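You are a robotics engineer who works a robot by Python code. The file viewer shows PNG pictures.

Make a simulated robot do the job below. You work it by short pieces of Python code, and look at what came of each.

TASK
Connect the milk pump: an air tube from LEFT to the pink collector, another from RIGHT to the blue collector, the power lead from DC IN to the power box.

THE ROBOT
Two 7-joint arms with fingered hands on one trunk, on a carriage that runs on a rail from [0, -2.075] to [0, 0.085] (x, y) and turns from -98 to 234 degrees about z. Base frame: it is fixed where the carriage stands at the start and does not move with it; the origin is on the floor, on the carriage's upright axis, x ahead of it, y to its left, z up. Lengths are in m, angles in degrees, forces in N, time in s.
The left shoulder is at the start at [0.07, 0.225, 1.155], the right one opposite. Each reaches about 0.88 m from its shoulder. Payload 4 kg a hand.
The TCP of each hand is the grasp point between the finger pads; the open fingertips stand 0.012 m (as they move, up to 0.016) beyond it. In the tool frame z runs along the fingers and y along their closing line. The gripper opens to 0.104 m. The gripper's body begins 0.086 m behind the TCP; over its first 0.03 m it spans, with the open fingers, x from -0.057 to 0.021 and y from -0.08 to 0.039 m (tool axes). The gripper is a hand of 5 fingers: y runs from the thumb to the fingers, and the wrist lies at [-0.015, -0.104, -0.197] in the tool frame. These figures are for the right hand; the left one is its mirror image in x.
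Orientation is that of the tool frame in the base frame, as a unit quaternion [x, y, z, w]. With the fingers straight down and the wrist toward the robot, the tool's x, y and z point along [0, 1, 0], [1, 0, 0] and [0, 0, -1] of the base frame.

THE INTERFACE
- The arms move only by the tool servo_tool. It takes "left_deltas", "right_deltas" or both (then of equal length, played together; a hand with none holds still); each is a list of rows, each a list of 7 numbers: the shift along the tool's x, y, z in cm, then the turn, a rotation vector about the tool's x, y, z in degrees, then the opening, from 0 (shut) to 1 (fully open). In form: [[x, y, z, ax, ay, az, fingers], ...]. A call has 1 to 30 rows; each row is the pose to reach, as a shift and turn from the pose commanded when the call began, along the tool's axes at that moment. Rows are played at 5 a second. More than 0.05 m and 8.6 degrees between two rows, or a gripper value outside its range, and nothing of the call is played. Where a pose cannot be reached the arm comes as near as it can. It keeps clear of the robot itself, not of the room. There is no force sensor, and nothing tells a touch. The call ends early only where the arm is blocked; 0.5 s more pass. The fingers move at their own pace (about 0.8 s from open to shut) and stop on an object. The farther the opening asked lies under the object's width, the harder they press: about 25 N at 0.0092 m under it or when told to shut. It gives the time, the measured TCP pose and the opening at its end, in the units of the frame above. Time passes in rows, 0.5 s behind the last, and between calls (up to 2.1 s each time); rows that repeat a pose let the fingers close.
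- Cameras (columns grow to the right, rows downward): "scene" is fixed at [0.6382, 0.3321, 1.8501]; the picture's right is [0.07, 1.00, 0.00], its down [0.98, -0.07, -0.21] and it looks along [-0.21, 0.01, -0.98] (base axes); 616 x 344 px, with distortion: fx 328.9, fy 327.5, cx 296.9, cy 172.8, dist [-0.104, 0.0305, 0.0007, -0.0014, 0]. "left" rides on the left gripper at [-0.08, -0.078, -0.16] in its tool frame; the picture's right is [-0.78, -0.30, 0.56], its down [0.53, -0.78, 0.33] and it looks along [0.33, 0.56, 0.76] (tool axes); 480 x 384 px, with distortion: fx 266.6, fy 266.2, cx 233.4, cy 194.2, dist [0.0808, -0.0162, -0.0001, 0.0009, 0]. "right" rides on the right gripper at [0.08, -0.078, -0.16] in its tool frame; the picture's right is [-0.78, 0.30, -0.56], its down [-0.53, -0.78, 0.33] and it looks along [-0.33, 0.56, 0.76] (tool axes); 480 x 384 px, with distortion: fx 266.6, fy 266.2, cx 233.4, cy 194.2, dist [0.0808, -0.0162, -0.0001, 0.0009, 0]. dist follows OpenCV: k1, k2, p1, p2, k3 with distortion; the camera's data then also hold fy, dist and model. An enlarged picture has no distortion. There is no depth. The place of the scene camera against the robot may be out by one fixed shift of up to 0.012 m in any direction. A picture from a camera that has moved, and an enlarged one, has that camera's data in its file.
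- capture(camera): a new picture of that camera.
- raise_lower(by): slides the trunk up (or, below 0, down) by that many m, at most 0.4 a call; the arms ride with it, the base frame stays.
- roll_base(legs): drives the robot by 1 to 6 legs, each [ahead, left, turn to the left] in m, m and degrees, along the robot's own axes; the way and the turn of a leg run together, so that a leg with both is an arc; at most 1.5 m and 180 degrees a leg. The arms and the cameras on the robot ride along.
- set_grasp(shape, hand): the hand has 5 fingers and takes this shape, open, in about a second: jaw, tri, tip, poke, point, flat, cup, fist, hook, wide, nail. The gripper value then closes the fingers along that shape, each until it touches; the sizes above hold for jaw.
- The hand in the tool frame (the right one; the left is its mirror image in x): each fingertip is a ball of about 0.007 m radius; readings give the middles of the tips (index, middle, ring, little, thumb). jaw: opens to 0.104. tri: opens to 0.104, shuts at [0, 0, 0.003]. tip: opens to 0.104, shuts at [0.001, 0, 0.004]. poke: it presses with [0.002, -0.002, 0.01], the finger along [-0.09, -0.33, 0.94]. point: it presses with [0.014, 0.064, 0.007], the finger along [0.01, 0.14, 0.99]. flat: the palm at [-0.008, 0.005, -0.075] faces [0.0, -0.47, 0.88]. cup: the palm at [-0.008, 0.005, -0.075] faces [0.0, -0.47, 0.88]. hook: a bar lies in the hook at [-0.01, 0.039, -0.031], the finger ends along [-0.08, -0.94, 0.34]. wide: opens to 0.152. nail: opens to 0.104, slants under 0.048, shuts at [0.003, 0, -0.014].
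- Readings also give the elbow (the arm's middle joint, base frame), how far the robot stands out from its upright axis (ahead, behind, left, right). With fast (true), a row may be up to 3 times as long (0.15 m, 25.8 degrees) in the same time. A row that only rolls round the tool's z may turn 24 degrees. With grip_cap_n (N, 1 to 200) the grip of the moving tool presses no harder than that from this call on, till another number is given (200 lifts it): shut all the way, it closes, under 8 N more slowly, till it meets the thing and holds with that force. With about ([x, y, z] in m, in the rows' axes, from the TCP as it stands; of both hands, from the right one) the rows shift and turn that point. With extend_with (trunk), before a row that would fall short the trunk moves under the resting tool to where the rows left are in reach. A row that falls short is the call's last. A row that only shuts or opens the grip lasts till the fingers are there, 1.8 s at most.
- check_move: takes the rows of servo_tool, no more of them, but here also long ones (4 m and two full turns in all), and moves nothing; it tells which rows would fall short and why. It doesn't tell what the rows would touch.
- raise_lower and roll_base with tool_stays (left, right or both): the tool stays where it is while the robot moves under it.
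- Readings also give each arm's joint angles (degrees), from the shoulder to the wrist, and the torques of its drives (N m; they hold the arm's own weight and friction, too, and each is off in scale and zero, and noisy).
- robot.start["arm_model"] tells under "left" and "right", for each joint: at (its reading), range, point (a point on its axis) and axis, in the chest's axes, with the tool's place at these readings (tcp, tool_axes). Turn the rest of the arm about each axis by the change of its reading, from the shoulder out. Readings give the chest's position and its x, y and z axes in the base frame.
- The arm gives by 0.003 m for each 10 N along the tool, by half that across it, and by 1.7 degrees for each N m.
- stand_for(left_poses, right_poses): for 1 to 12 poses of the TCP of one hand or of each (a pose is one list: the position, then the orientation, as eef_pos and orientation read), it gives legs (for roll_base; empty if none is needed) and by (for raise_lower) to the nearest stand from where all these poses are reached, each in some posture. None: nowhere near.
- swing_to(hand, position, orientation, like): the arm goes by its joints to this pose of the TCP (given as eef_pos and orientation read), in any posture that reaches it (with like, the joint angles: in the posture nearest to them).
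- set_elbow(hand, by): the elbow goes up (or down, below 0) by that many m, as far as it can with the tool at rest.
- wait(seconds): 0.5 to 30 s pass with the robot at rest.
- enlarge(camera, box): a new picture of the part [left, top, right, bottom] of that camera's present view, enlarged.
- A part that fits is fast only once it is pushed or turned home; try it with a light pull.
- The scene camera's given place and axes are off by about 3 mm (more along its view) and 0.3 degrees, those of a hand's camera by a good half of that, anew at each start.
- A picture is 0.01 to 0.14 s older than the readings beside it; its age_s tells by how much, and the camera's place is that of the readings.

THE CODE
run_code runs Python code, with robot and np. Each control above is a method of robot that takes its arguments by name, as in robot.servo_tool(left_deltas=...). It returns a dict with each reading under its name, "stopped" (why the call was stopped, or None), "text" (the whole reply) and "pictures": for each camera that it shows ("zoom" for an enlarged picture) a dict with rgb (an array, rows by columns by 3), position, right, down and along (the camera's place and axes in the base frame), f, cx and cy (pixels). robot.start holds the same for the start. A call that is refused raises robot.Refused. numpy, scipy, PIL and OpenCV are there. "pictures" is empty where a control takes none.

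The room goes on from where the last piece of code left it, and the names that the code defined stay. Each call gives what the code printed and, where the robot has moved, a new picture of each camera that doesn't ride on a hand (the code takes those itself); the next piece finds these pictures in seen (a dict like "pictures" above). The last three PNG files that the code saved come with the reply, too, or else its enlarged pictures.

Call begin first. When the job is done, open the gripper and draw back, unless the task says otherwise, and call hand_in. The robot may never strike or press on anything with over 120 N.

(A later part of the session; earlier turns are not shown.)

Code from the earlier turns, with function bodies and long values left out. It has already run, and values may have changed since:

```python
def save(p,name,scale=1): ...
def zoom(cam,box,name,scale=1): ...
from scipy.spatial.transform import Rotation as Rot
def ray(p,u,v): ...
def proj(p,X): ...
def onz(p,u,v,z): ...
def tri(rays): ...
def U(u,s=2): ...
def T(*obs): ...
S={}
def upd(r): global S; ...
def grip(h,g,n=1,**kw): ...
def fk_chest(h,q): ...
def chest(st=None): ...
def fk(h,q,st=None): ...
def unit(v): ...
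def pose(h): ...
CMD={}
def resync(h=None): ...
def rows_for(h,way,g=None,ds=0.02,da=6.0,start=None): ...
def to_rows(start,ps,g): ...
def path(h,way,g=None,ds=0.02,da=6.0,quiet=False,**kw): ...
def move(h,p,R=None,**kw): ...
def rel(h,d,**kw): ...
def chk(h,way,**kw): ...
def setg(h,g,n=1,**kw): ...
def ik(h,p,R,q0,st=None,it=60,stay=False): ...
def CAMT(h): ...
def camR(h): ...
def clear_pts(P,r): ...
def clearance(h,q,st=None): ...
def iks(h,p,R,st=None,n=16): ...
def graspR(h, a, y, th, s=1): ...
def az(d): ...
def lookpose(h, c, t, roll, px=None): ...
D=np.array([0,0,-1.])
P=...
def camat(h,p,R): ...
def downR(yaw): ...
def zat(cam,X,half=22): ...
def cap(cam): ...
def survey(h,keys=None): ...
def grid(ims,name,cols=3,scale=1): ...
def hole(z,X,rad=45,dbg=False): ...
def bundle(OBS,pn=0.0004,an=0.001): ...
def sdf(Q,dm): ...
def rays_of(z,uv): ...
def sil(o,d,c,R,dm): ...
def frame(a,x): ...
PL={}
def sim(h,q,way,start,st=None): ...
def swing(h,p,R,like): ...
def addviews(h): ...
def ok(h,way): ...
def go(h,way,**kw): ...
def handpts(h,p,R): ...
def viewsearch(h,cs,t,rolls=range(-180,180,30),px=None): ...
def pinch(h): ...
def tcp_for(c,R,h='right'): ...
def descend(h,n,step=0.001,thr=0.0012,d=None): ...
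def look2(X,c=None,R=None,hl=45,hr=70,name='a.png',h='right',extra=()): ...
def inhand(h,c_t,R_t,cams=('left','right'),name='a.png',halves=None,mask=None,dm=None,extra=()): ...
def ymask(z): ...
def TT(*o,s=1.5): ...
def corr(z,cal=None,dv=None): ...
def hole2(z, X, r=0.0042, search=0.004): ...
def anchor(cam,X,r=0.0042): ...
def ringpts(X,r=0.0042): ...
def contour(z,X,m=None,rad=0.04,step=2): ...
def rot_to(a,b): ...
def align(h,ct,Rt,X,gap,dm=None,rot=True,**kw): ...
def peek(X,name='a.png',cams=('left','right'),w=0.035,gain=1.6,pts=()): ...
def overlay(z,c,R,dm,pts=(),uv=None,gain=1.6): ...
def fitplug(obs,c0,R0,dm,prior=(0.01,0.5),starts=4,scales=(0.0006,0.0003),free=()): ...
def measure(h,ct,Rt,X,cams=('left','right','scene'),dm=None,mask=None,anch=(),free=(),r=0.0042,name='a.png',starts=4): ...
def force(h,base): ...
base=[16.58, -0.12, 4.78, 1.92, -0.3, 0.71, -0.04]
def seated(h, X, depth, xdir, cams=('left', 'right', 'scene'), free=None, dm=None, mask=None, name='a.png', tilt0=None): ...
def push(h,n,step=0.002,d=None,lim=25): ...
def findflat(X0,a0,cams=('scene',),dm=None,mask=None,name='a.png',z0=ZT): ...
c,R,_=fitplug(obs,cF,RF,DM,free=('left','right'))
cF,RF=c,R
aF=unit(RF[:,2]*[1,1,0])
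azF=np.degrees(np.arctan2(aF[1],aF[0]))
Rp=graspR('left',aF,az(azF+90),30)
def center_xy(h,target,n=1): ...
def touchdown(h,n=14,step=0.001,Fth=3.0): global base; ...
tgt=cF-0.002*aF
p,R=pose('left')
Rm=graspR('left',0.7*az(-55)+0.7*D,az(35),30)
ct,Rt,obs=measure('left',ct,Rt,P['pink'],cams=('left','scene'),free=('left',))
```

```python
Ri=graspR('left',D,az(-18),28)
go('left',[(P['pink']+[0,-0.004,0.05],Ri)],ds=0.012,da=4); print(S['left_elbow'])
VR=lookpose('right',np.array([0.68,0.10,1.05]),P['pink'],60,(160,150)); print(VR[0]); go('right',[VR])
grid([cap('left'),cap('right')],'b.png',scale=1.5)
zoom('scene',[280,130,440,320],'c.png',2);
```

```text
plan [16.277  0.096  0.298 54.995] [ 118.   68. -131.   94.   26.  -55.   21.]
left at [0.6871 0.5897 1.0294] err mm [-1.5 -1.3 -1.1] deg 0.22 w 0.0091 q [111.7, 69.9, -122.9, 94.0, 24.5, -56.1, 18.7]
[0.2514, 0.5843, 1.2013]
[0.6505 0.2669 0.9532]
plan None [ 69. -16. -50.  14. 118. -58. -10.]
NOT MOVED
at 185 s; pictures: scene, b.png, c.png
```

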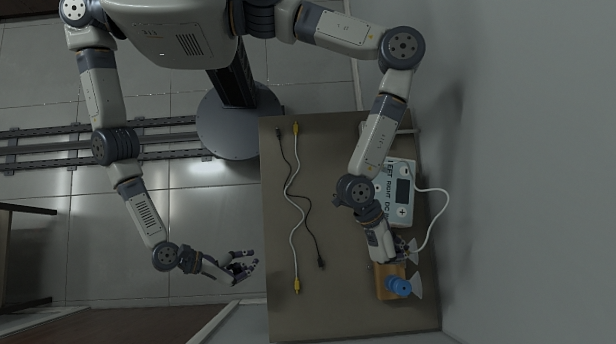

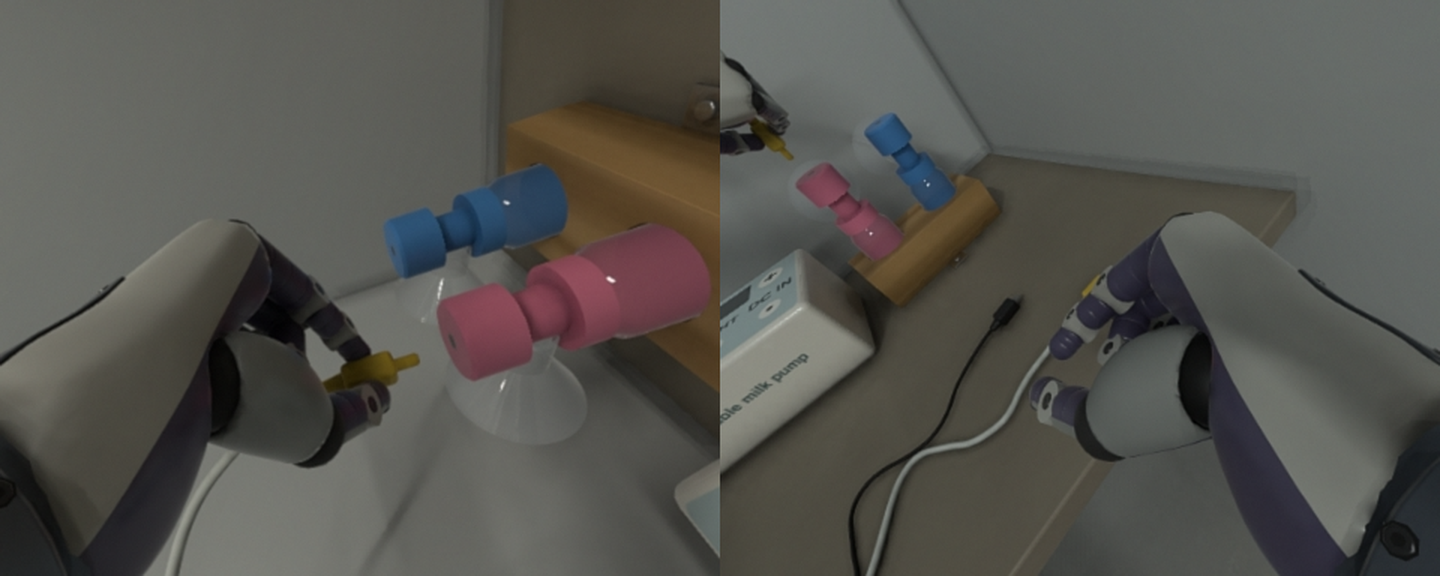

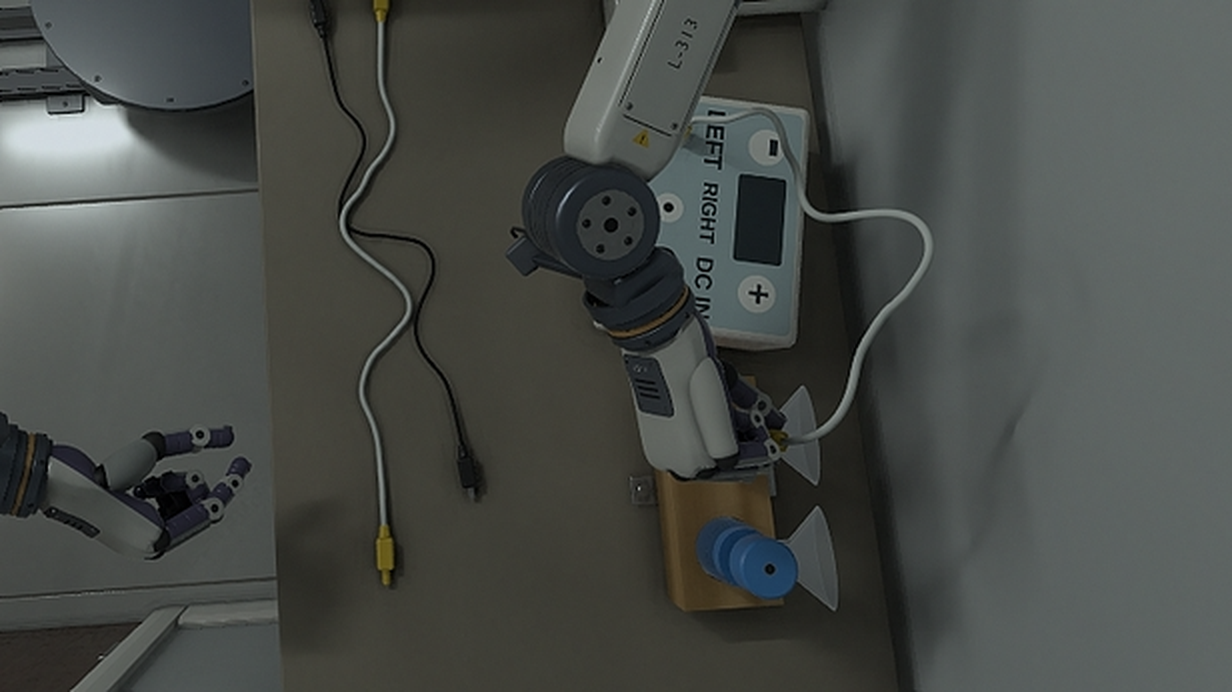

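```python
anchor('scene',P['blue'])
ct,Rt,obs=measure('left',ct,Rt,P['pink'],anch=('left','right'))
```

```text
scene anchor shift mm [-0.1  0.1 -0. ] score 0.45
left anchor shift mm [-0.5  0.3 -0.3] score 0.15
right anchor shift mm [-0.6  0.  -0. ] score 0.07
fit: inliers 0.36 c [0.6865 0.5954 1.0243] axis [-0.0227  0.0015 -0.9997] xdir [ 0.9683 -0.2487 -0.0224]
in hand c [-2.1 -2.3  7.1] axis [-0.8866 -0.0217  0.462 ] | tip-hole mm [-2.7  0.5 18.8] tilt 1.3
at 185 s; pictures: a.png
```

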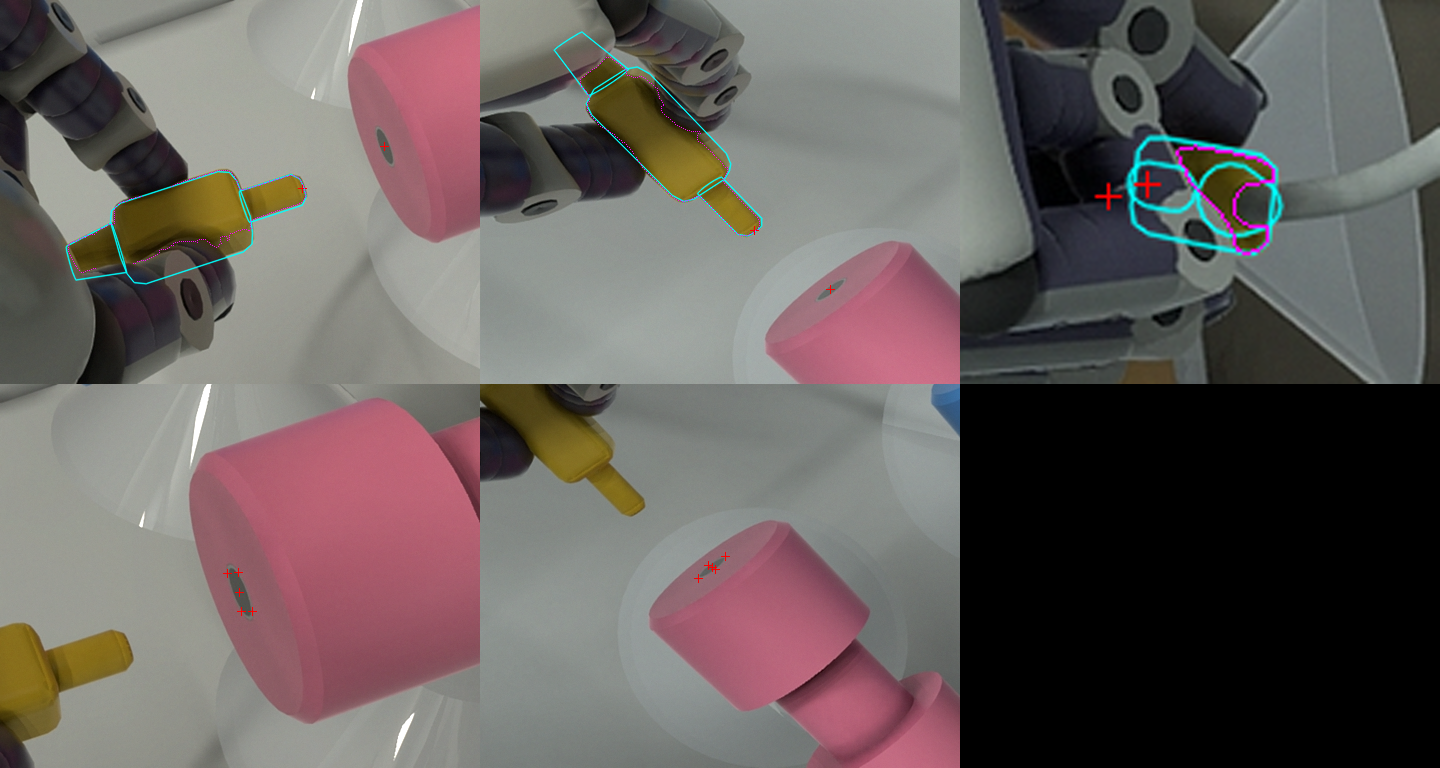

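```python
align('left',ct,Rt,P['pink'],0.004)
ct,Rt,obs=measure('left',ct,Rt,P['pink'],anch=('left','right'))
```

```text
left at [0.689  0.5905 1.0142] err mm [-1.6  0.  -1.5] deg 0.16 w 0.0091 q [109.1, 69.7, -122.7, 93.8, 20.9, -55.5, 22.8]
   expected tip-hole [-0.   1.3  3.6]
left anchor shift mm [-0.6  0.7  1.1] score 0.04
right anchor shift mm [-0.6  0.  -0.1] score 0.04
fit: inliers 0.35 c [0.6879 0.5952 1.0099] axis [ 0.0042  0.0042 -1.    ] xdir [ 0.973  -0.2308  0.0031]
in hand c [-1.9 -2.6  5.6] axis [-0.8842 -0.0196  0.4667] | tip-hole mm [-0.6  0.4  4.4] tilt 0.3
at 187 s; pictures: scene, a.png
```

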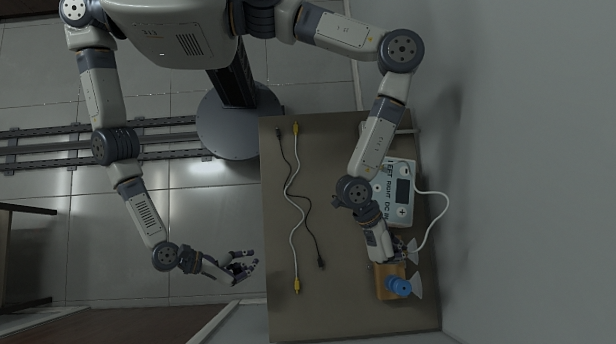

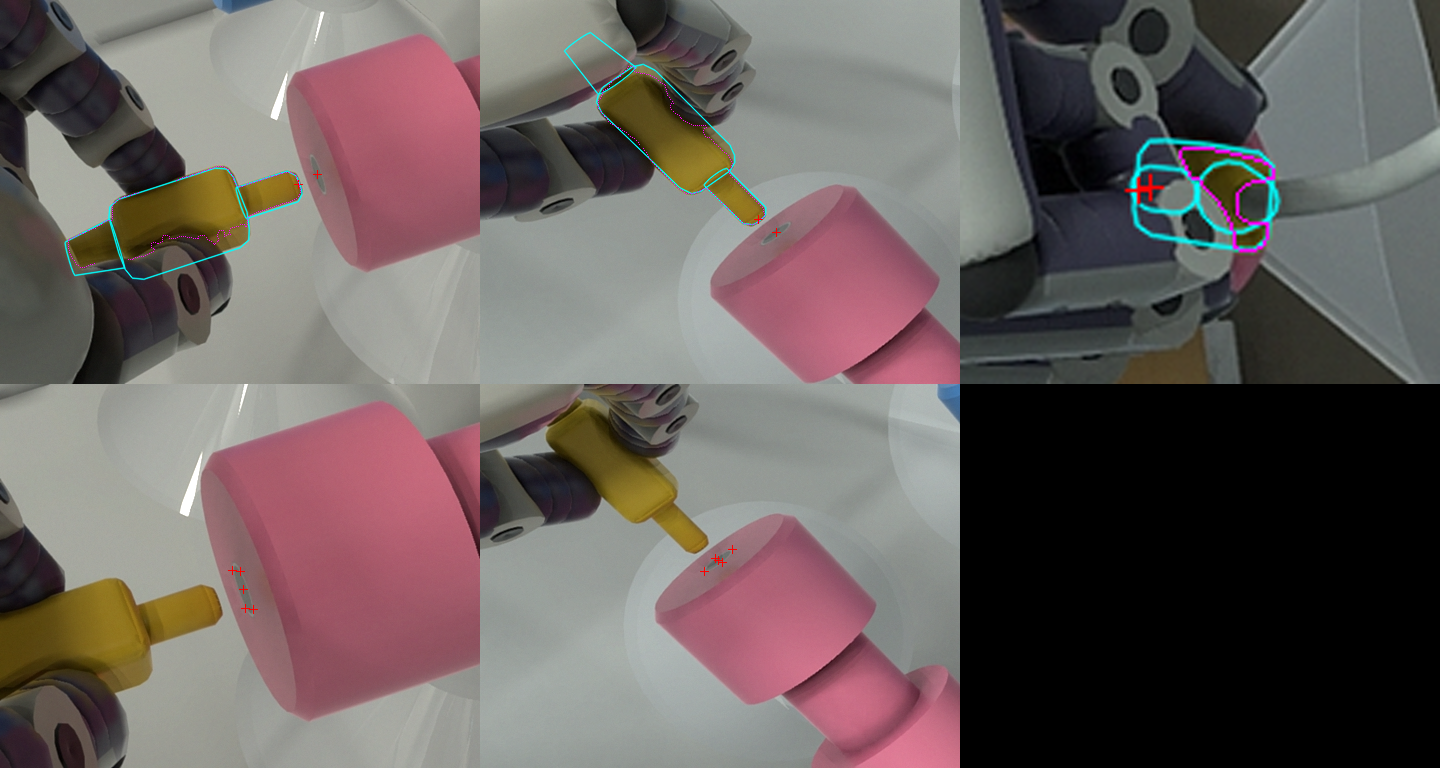

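```python
rel('left',[0.0005,-0.0003,-0.002]); base=S['left_joint torques']
push('left',3,0.002,lim=4)
peek(P['pink']+[0,0,0.012],w=0.03)
```

```text
left at [0.6898 0.5895 1.0125] err mm [-1.3 -0.7 -1.2] deg 0.16 w 0.0091 q [108.7, 69.6, -122.7, 93.6, 20.6, -55.4, 23.2]
0 tcp [0.69   0.5894 1.0096] err [-1.1 -0.8 -2.1] w 0.0091 F [-0.3 -0.1  0.2]
1 tcp [0.6893 0.5901 1.0088] err [-1.8 -0.1 -0.9] w 0.0091 F [-0.7 -0.3 -0.1]
2 tcp [0.6897 0.5894 1.0077] err [-1.4 -0.8 -0. ] w 0.0092 F [-0.7 -0.2 -1.3]
at 189 s; pictures: scene, a.png
```

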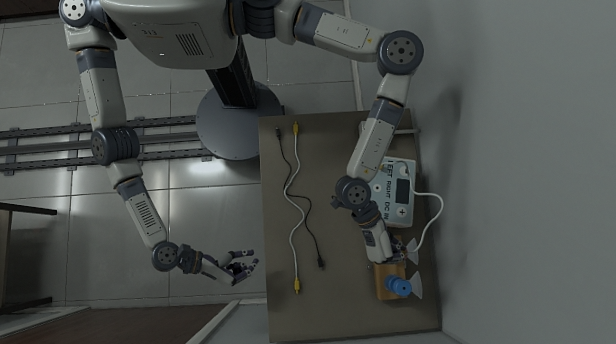

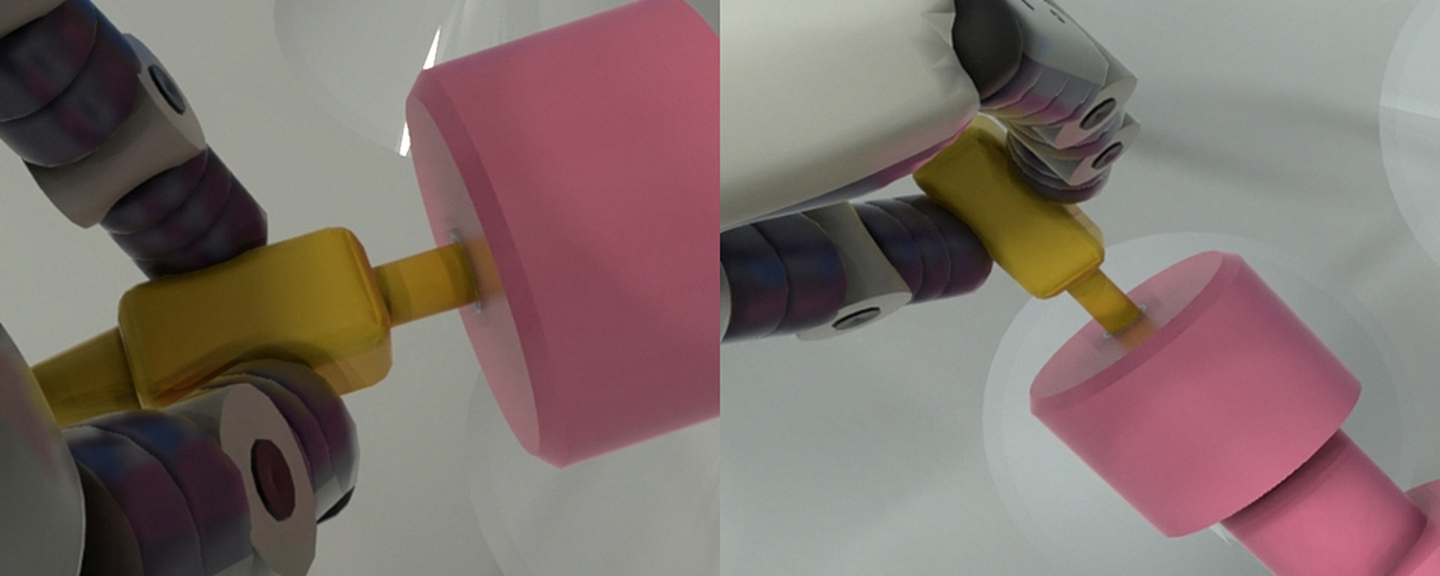

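```python
push('left',7,0.002,lim=11)
seated('left',P['pink'],0.007,az(-14));
```

```text
0 tcp [0.6895 0.589  1.006 ] err [-1.6 -1.2  0.3] w 0.0093 F [-0.7  0.1 -2.5]
1 tcp [0.691  0.5905 1.0055] err [-0.1  0.3  1.8] w 0.0068 F [-0.3  0.  -3. ]
2 tcp [0.69   0.5879 1.0048] err [-1.1 -2.3  3.1] w 0.0068 F [-1.4 -0.6 -3.9]
3 tcp [0.6899 0.5888 1.0028] err [-1.2 -1.4  3.1] w 0.0067 F [ 0.2  0.6 -6.6]
4 tcp [0.6907 0.5879 1.003 ] err [-0.4 -2.3  5.3] w 0.0067 F [ 1.9  0.6 -9.1]
5 tcp [0.6905 0.5875 1.0026] err [-0.6 -2.7  6.9] w 0.0067 F [  1.2   0.3 -10.8]
6 tcp [0.6892 0.5868 1.002 ] err [-1.9 -3.4  8.3] w 0.0068 F [  1.    0.5 -13.7]
depth mm 7.6 centre off mm [ 1.  -1.4] tilt 5.8 xdir az -7 inl 0.28
at 193 s; pictures: scene, a.png
```

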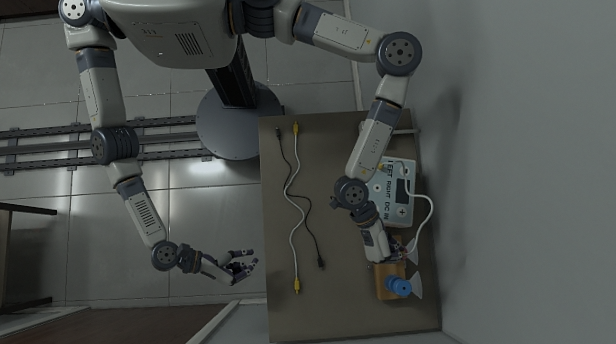

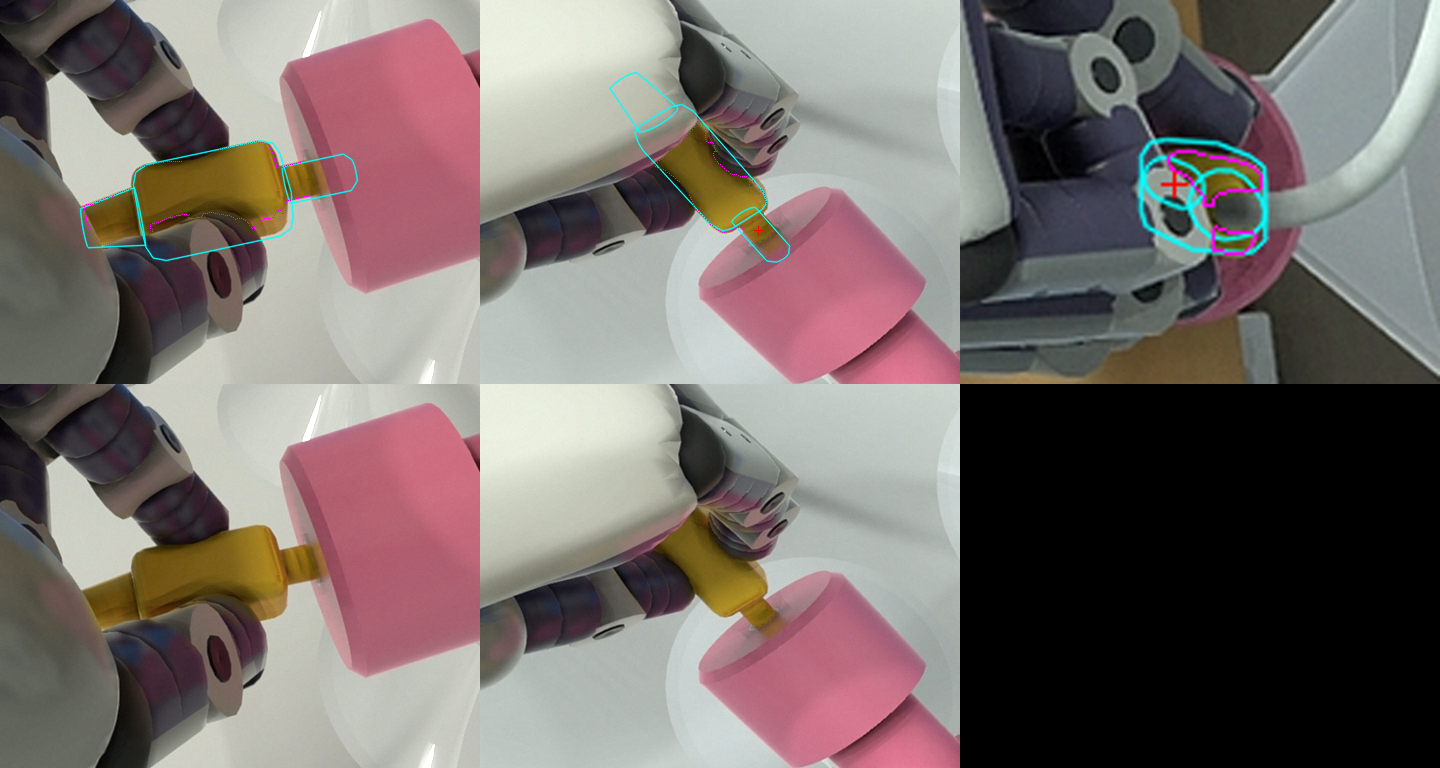

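```python
rel('left',[-0.0012,0.002,0]); print(force('left',base))
push('left',4,0.002,lim=20)
seated('left',P['pink'],0.011,az(-12));
```

```text
left at [0.6888 0.5882 1.0011] err mm [-1.1 -4.   7.4] deg 0.76 w 0.0068 q [106.4, 69.3, -122.4, 93.3, 18.0, -55.0, 25.9]
[  0.7054   2.0946 -13.0571]
0 tcp [0.6885 0.5887 0.9992] err [-1.4 -3.5  7.5] w 0.0068 F [  0.2   1.6 -14.4]
1 tcp [0.6873 0.589  0.9952] err [-2.6 -3.2  5.5] w 0.0068 F [  1.6   1.  -13.5]
2 tcp [0.6874 0.5891 0.9949] err [-2.5 -3.1  7.2] w 0.0068 F [  2.    1.2 -16. ]
3 tcp [0.689  0.5884 0.9949] err [-0.9 -3.8  9.2] w 0.0068 F [  2.    1.  -17.9]
depth mm 10.3 centre off mm [-0.3 -1. ] tilt 3.7 xdir az -17 inl 0.23
at 196 s; pictures: scene, a.png
```

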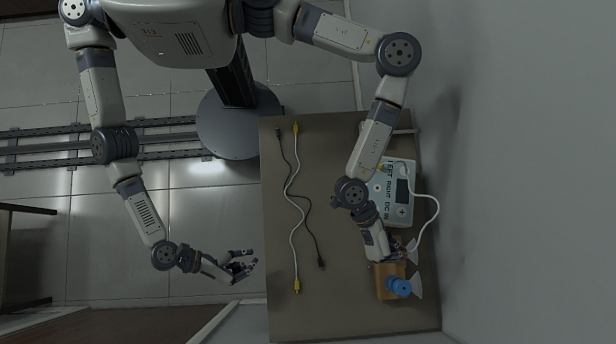

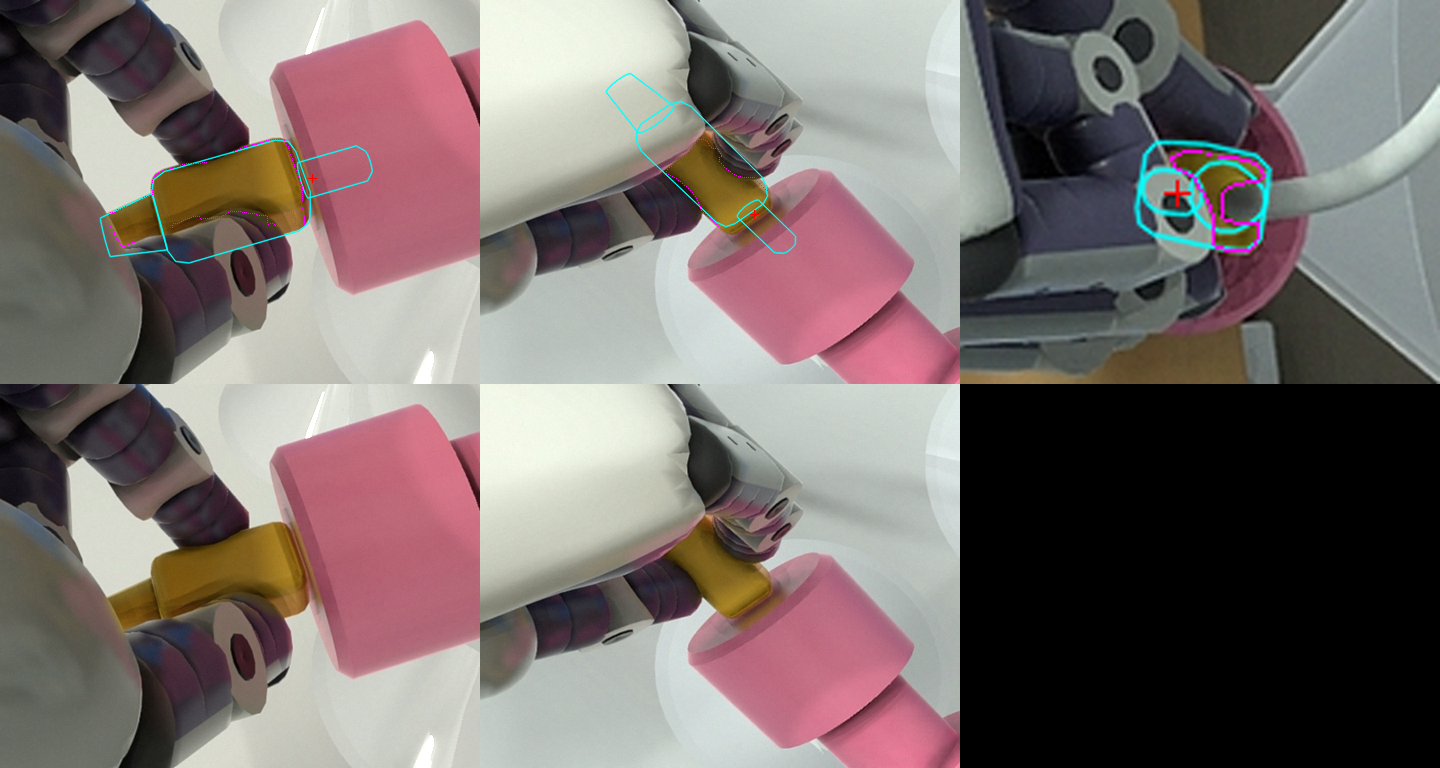

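```python
push('left',2,d=np.array([0.0004,-0.0012,0.0045]))
for i in range(4):
    push('left',1,d=np.array([0,0,0.0015]))
    if force('left',base)[2]>2: break
peek(P['pink']+[0,0,0.012],w=0.03,name='b.png')
rel('left',[0,0,-0.0015]); setg('left',0.33,2)
seated('left',P['pink'],0.012,az(-14));
```

```text
0 tcp [0.6901 0.5882 0.995 ] err [-0.2 -2.8  4.8] w 0.0069 F [-0.2  0.2 -9.7]
1 tcp [0.6894 0.5883 0.995 ] err [-1.3 -1.5  0.3] w 0.0072 F [-0.  -0.3 -4.5]
0 tcp [0.6887 0.59   0.9955] err [-2.   0.2 -0.7] w 0.0072 F [-0.6 -0.5 -2.9]
0 tcp [0.6884 0.5896 0.9957] err [-2.3 -0.2 -2. ] w 0.0072 F [-2.5 -0.4 -0.5]
0 tcp [0.6906 0.5895 0.9977] err [-0.1 -0.3 -1.5] w 0.0086 F [-1.8 -0.6  2.2]
left at [0.6908 0.5897 0.9973] err mm [ 0.1 -0.1 -0.4] deg 0.36 w 0.0085 q [105.8, 69.2, -121.8, 93.1, 18.6, -55.1, 25.3]
left width 0.0371 [[-0.0005, 0.0251, 0.0036], [0.0, -0.027, 0.0027]]
depth mm 10.7 centre off mm [1.9 1.8] tilt 9.9 xdir az -22 inl 0.34
at 200 s; pictures: scene, b.png, a.png
```

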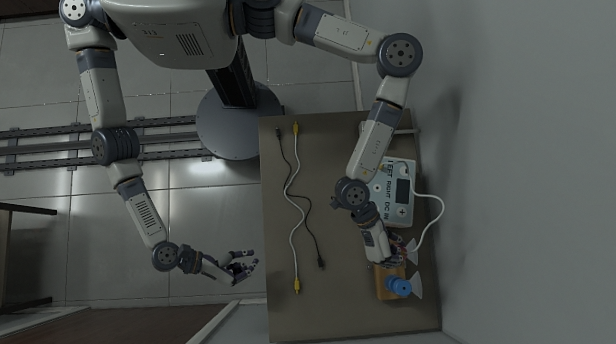

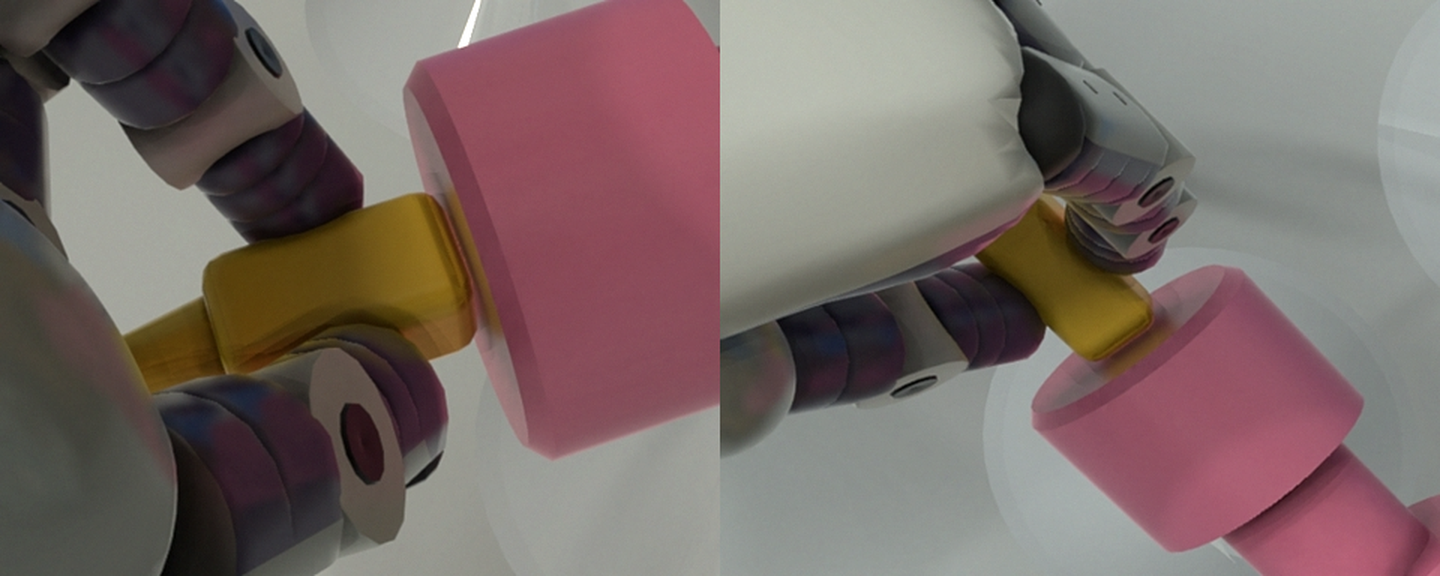

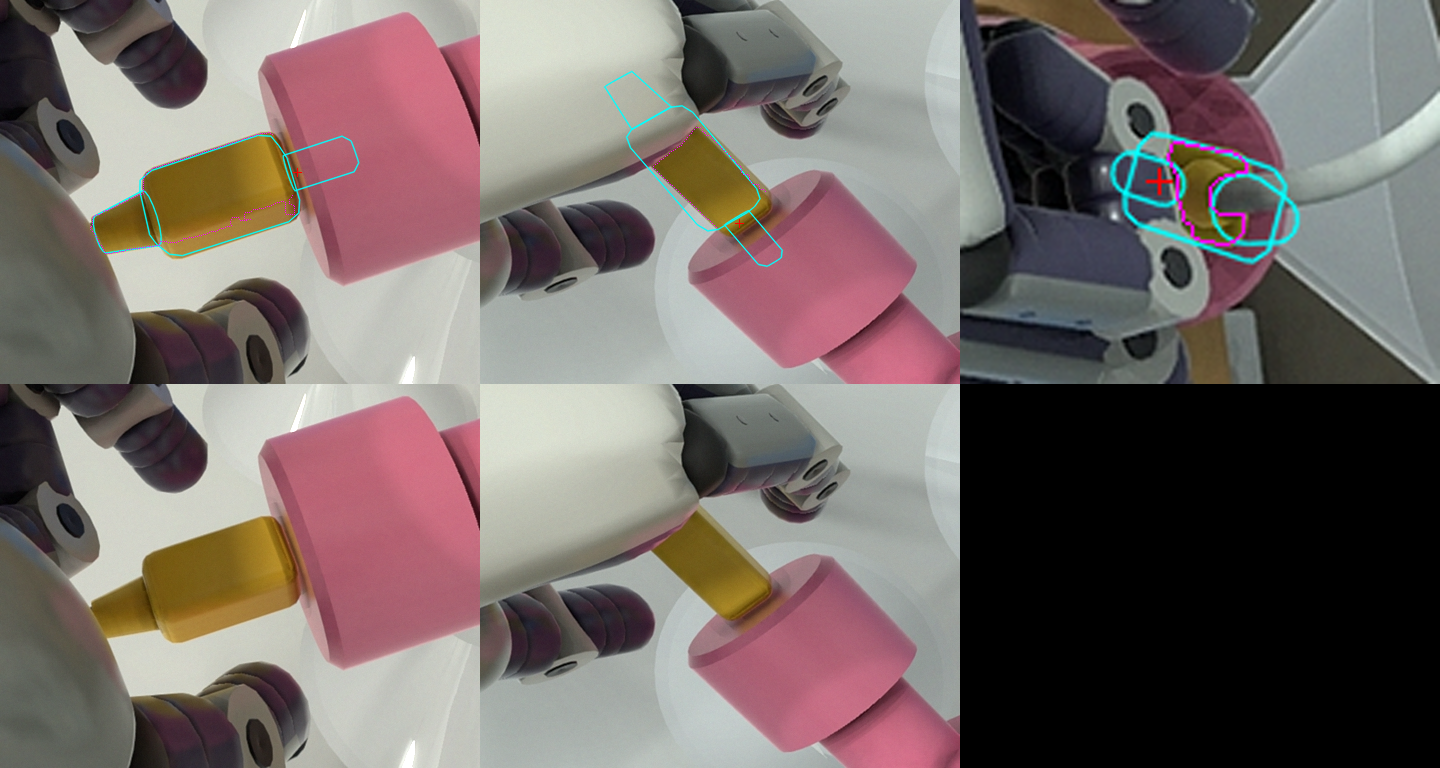

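```python
p,R=CMD['left']; hdir=unit(R[:,2]*[1,1,0])
rel('left',-0.045*hdir+[0,0,0.003],ds=0.01)
seated('left',P['pink'],0.012,az(-14))
rel('left',-0.04*hdir+[0,0,0.06])
grid([cap('left'),cap('right')],'b.png',scale=1.5)
zoom('scene',[280,130,440,320],'c.png',2);
```

```text
left at [0.6749 0.5465 0.9999] err mm [-1.4 -0.7 -0.8] deg 0.36 w 0.0371 q [109.4, 67.7, -124.5, 100.4, 19.3, -62.6, 28.0]
depth mm 12.0 centre off mm [ 1.  -0.2] tilt 2.9 xdir az -20 inl 0.33
left at [0.6614 0.509  1.0586] err mm [-2.1 -0.3 -2.1] deg 0.16 w 0.0371 q [114.6, 67.1, -120.1, 106.5, 25.9, -71.0, 21.7]
at 203 s; pictures: scene, a.png, b.png, c.png
```

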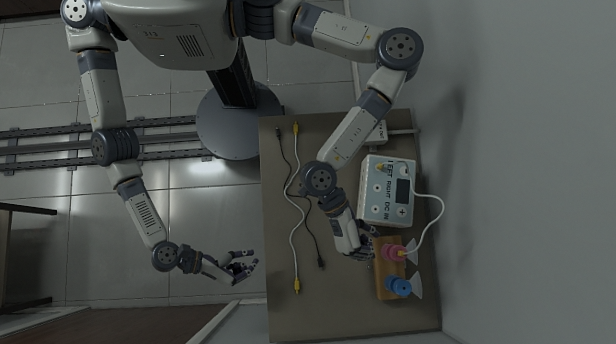

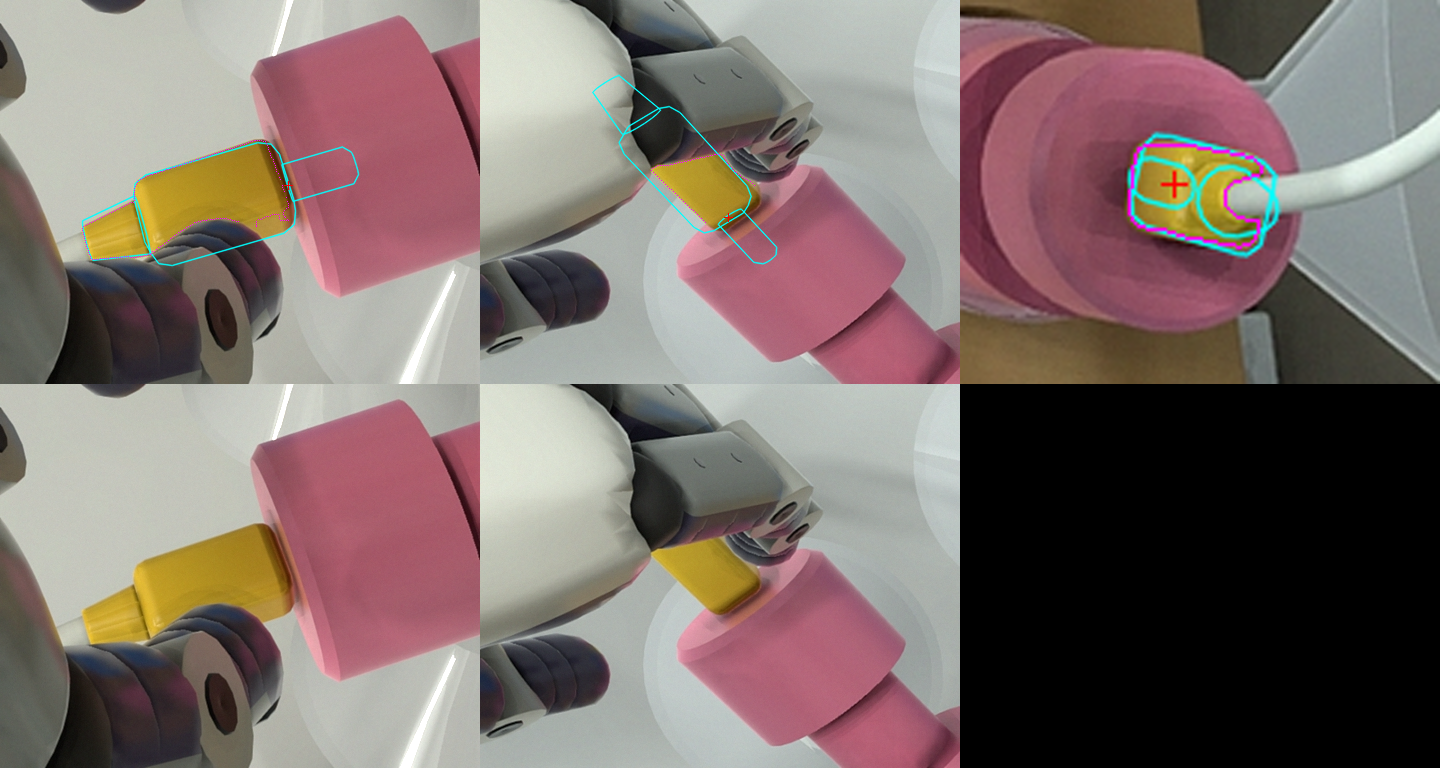

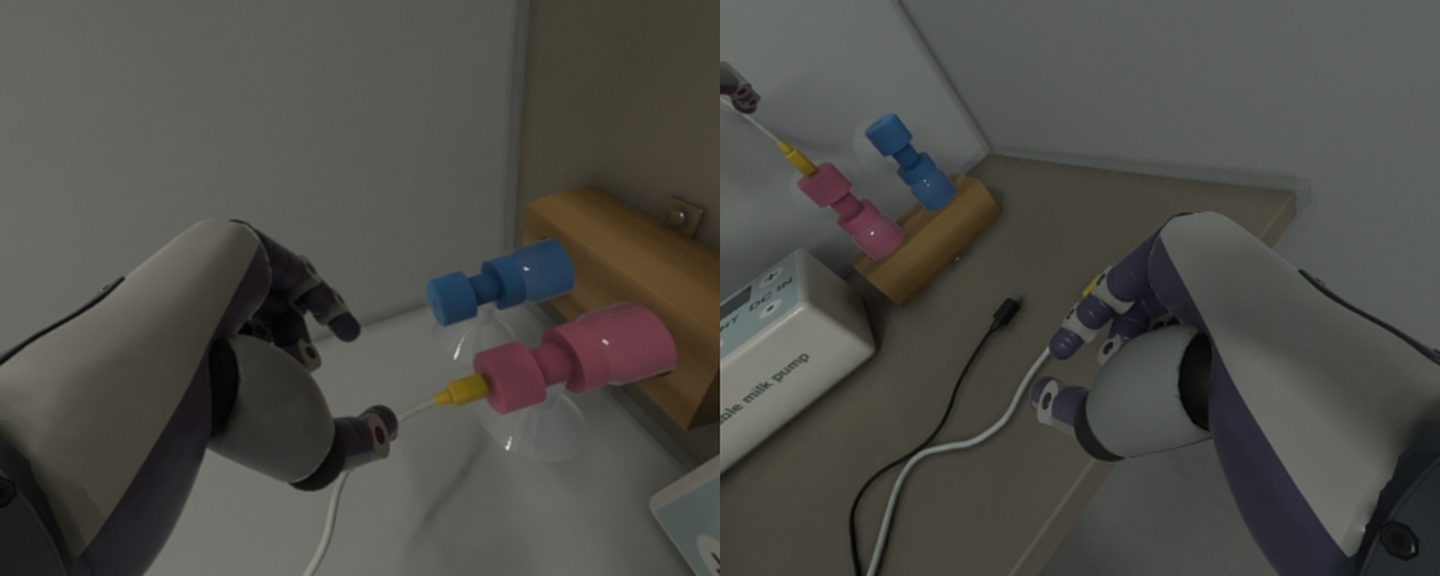

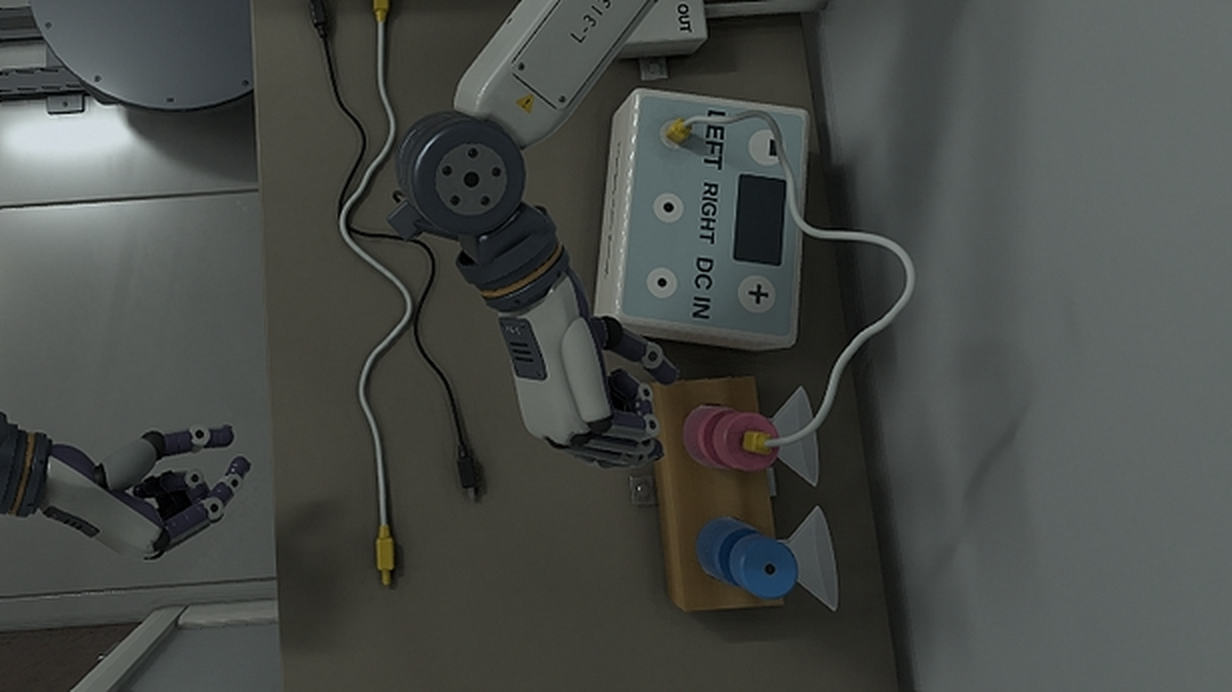

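```python
RL_t=Rot.from_quat([0.841,0.427,0.039,0.331]).as_matrix(); RR_t=Rot.from_quat([-0.008,0.857,0.0,0.516]).as_matrix()
go('right',[((0.60,0.08,1.06),None),((0.52,-0.043,1.14),RR_t)])
setg('left',0.1)
go('left',[((0.64,0.42,1.12),None),((0.5155,0.2485,1.15),RL_t)]); print(S['left_elbow'],S['right_elbow'])
```

```text
plan [14.63   0.214  0.164 48.86 ] [ 86.  51. -67. 129.  61. -50. -31.]
right at [ 0.52   -0.0435  1.1412] err mm [ 0.  -0.5  1.2] deg 0.19 w 0.0108 q [87.7, 51.9, -69.5, 129.5, 60.1, -49.0, -29.9]
left width 0.011 [[-0.0006, 0.0074, 0.0036], [-0.0006, -0.0083, 0.0013]]
plan [16.104  0.059  0.171 26.653] [ 117.   88. -102.  128.   94.  -27.   19.]
left at [0.5151 0.2477 1.1491] err mm [-0.4 -0.8 -0.9] deg 0.19 w 0.0103 q [113.2, 88.0, -98.3, 128.5, 93.2, -26.8, 20.2]
[0.1586, 0.6226, 1.1741] [0.2461, -0.4403, 1.1593]
at 216 s; pictures: scene
```

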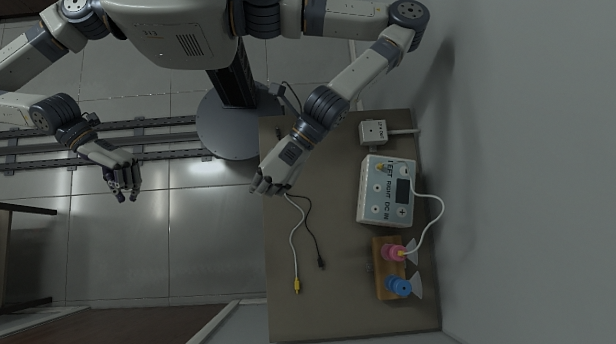

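```python
upd(robot.set_elbow(hand='left',by=-0.16)); print(S['left_elbow'],S['left_joint angles'],np.hypot(S['left_elbow'][0],S['left_elbow'][1]-0.069))
if np.hypot(S['left_elbow'][0],S['left_elbow'][1]-0.069)<0.565:
    r=upd(robot.roll_base(legs=[[0,0,57]])); resync(); print(r['text'])
cB,RB=findflat(PL['B'][0],176.3,z0=0.8255)
```

```text
[0.1679, 0.6187, 1.136] [82.0, 85.8, -60.3, 126.7, 95.1, -33.5, 21.0] 0.5747699539815909
Traceback (most recent call last):
  File "code67", line 5, in <module>
    cB,RB=findflat(PL['B'][0],176.3,z0=0.8255)
          ~~~~~~~~^^^^^^^^^^^^^^^^^^^^^^^^^^^^
  File "code50", line 15, in findflat
    for s_ in (0.005,0.002,0.0005): x=least_squares(f,x,args=(s_,),x_scale=0.001).x
                                      ~~~~~~~~~~~~~^^^^^^^^^^^^^^^^^^^^^^^^^^^^^^
  File "code50", line 13, in f
    r=np.concatenate([sil(o,d,*un(x),dm) for o,d in rs]); return np.where(r<0,r/np.sqrt(1+(r/(2*s))**2),np.sign(r)*2*s*np.sqrt(np.log1p((r/(2*s))**2)))
ValueError: need at least one array to concatenate
at 219 s; pictures: scene, 445_zoom.png
```

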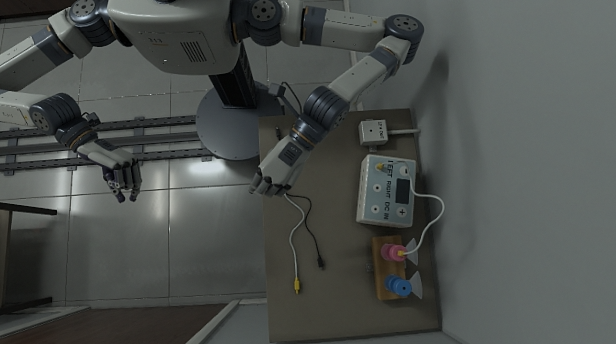

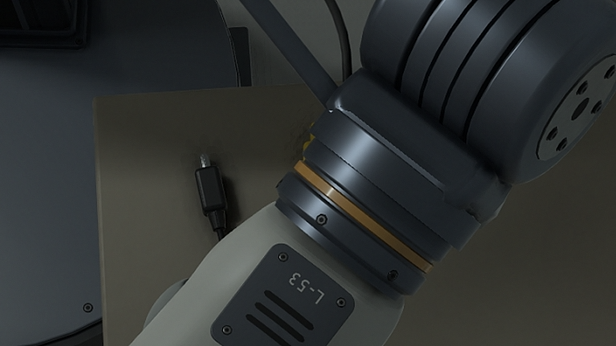

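```python
print(S['chest position'],S['left_eef_pos'])
r=upd(robot.set_elbow(hand='left',by=-0.13)); print(r['text']); print(np.hypot(S['left_elbow'][0],S['left_elbow'][1]-0.069))
```

```text
[0.0002, 0.0703, 1.1317] [0.5158, 0.2469, 1.1496]
clock: 221.3
left_eef_pos: [0.5156, 0.2468, 1.1498]
left_orientation: [0.84, 0.428, 0.039, 0.33]
left_width: 0.0103
left_shape: tip
left_fingertips: [[-0.0022, 0.0125, 0.004], [0.0096, -0.0042, -0.0472], [0.0239, -0.0083, -0.0548], [0.0359, -0.008, -0.0616], [-0.0012, -0.0136, 0.0029]]
left_joint angles: [82.1, 85.8, -60.3, 126.7, 95.1, -33.5, 21.0]
left_joint torques: [9.75, 2.49, 7.08, -1.28, -0.08, 1.44, -0.04]
left_elbow: [0.1679, 0.6187, 1.136]
right_eef_pos: [0.5198, -0.0433, 1.1413]
right_orientation: [-0.007, 0.856, -0.001, 0.516]
right_width: 0.0108
right_shape: tip
right_fingertips: [[0.001, 0.0126, 0.0032], [-0.009, -0.0036, -0.0467], [-0.025, -0.0064, -0.0546], [-0.0365, -0.0079, -0.0617], [0.0005, -0.0135, 0.0028]]
right_joint angles: [96.1, 52.0, -73.2, 127.7, 65.8, -48.2, -29.6]
right_joint torques: [11.92, -0.83, 4.01, -2.19, -0.47, 0.84, 0.07]
right_elbow: [0.2436, -0.4366, 1.1574]
trunk travel left (down, up): [-0.627, 0.313]
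robot x, y, heading: [-0.0028, 0.0698, -5.4]
stands out: [0.546, 0.228, 0.632, 2.365]
chest position: [-0.0, 0.0702, 1.1317]
chest axes: [[0.9953, -0.0968, 0.0], [0.0968, 0.9953, 0.0], [0.0, 0.0, 1.0]]
0.5747699539815909
at 221 s; pictures: scene
```

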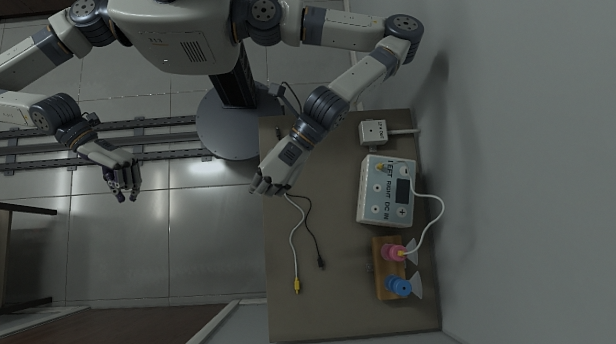

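```python
def rail_leg(dy):
    hd=np.radians(S['robot x, y, heading'][2]); return [float(dy*np.sin(hd)),float(dy*np.cos(hd)),0]
upd(robot.roll_base(legs=[rail_leg(-0.05),[0,0,57]])); print(S['robot x, y, heading'],S['left_elbow'],S['left_eef_pos'])
upd(robot.roll_base(legs=[rail_leg(0.07-S['robot x, y, heading'][1])])); resync(); print(S['robot x, y, heading'],S['left_elbow'],S['left_eef_pos'],S['right_eef_pos'],S['chest position'])
```

```text
[-0.0001, 0.02, 51.2] [-0.371, 0.4582, 1.1369] [0.1309, 0.5479, 1.1489]
[0.002, 0.0669, 51.3] [-0.3727, 0.5082, 1.1366] [0.132, 0.5955, 1.1485] [0.3786, 0.441, 1.1406] [-0.0001, 0.0676, 1.1318]
at 226 s; pictures: scene
```

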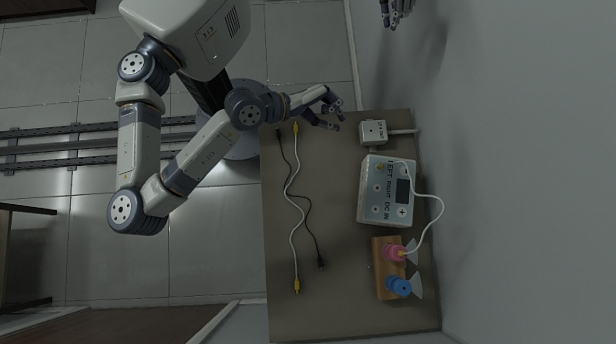

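```python
SH={}
cB,RB=findflat(PL['B'][0],176.3,z0=0.8255); aB=RB[:,2]; azB=np.degrees(np.arctan2(aB[1],aB[0]))%360
Rp=graspR('right',aB,az(azB-90),30); Ri=graspR('right',D,az(172),28)
ok('right',[((0.33,0.37,1.0),Rp),(cB,Rp)])
ok('right',[((0.33,0.37,1.0),Rp),(cB,Rp),(cB+[0.03,0,0.1],Rp),((0.48,0.50,0.99),Ri),(P['RIGHT']+[0,0,0.02],Ri)])
for cam in [(0.12,0.49,1.03),(0.15,0.47,1.02)]:
  for ro in (0,20,45):
    VL1=lookpose('left',np.array(cam),P['RIGHT'],ro); print(cam,ro,VL1[0],clear_pts(handpts('left',*VL1),0.012)); ok('left',[VL1])
```

```text
flat plug [0.2777 0.3485 0.8255] az 176.0
plan [16.1    0.08   0.133 39.02 ] [ 60.  54. -84. 126.  60. -39.  50.]
plan [15.265  0.08   0.133 35.192] [  64.   35.  -60.   73.  118.  -48. -130.]
(0.12, 0.49, 1.03) 0 [0.2564 0.5684 0.9145] 0.031098589291549735
plan [15.056  0.118  0.169 19.312] [ 44.  61. -61. 119.  23. -19.  77.]
(0.12, 0.49, 1.03) 20 [0.2579 0.5901 0.9348] 0.04793231906193354
plan [16.009  0.117  0.169 19.495] [ 53.  62. -66. 118.  31. -19.  54.]
(0.12, 0.49, 1.03) 45 [0.2642 0.6058 0.9678] 0.07821739200115914
plan [16.636  0.109  0.169 22.384] [ 62.  61. -70. 118.  38. -22.  28.]
(0.15, 0.47, 1.02) 0 [0.2814 0.5579 0.9057] 0.01594910278261109
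plan [13.996  0.119  0.168 24.608] [ 42.  54. -60. 119.  11. -27.  86.]
(0.15, 0.47, 1.02) 20 [0.2812 0.5797 0.926 ] 0.03490545628243881
plan [15.049  0.118  0.168 25.54 ] [ 50.  56. -64. 119.  17. -27.  65.]
(0.15, 0.47, 1.02) 45 [0.2863 0.5957 0.959 ] 0.06790818908228692
plan [15.831  0.106  0.168 28.08 ] [ 60.  56. -69. 119.  23. -30.  40.]
at 226 s; pictures: a.png
```

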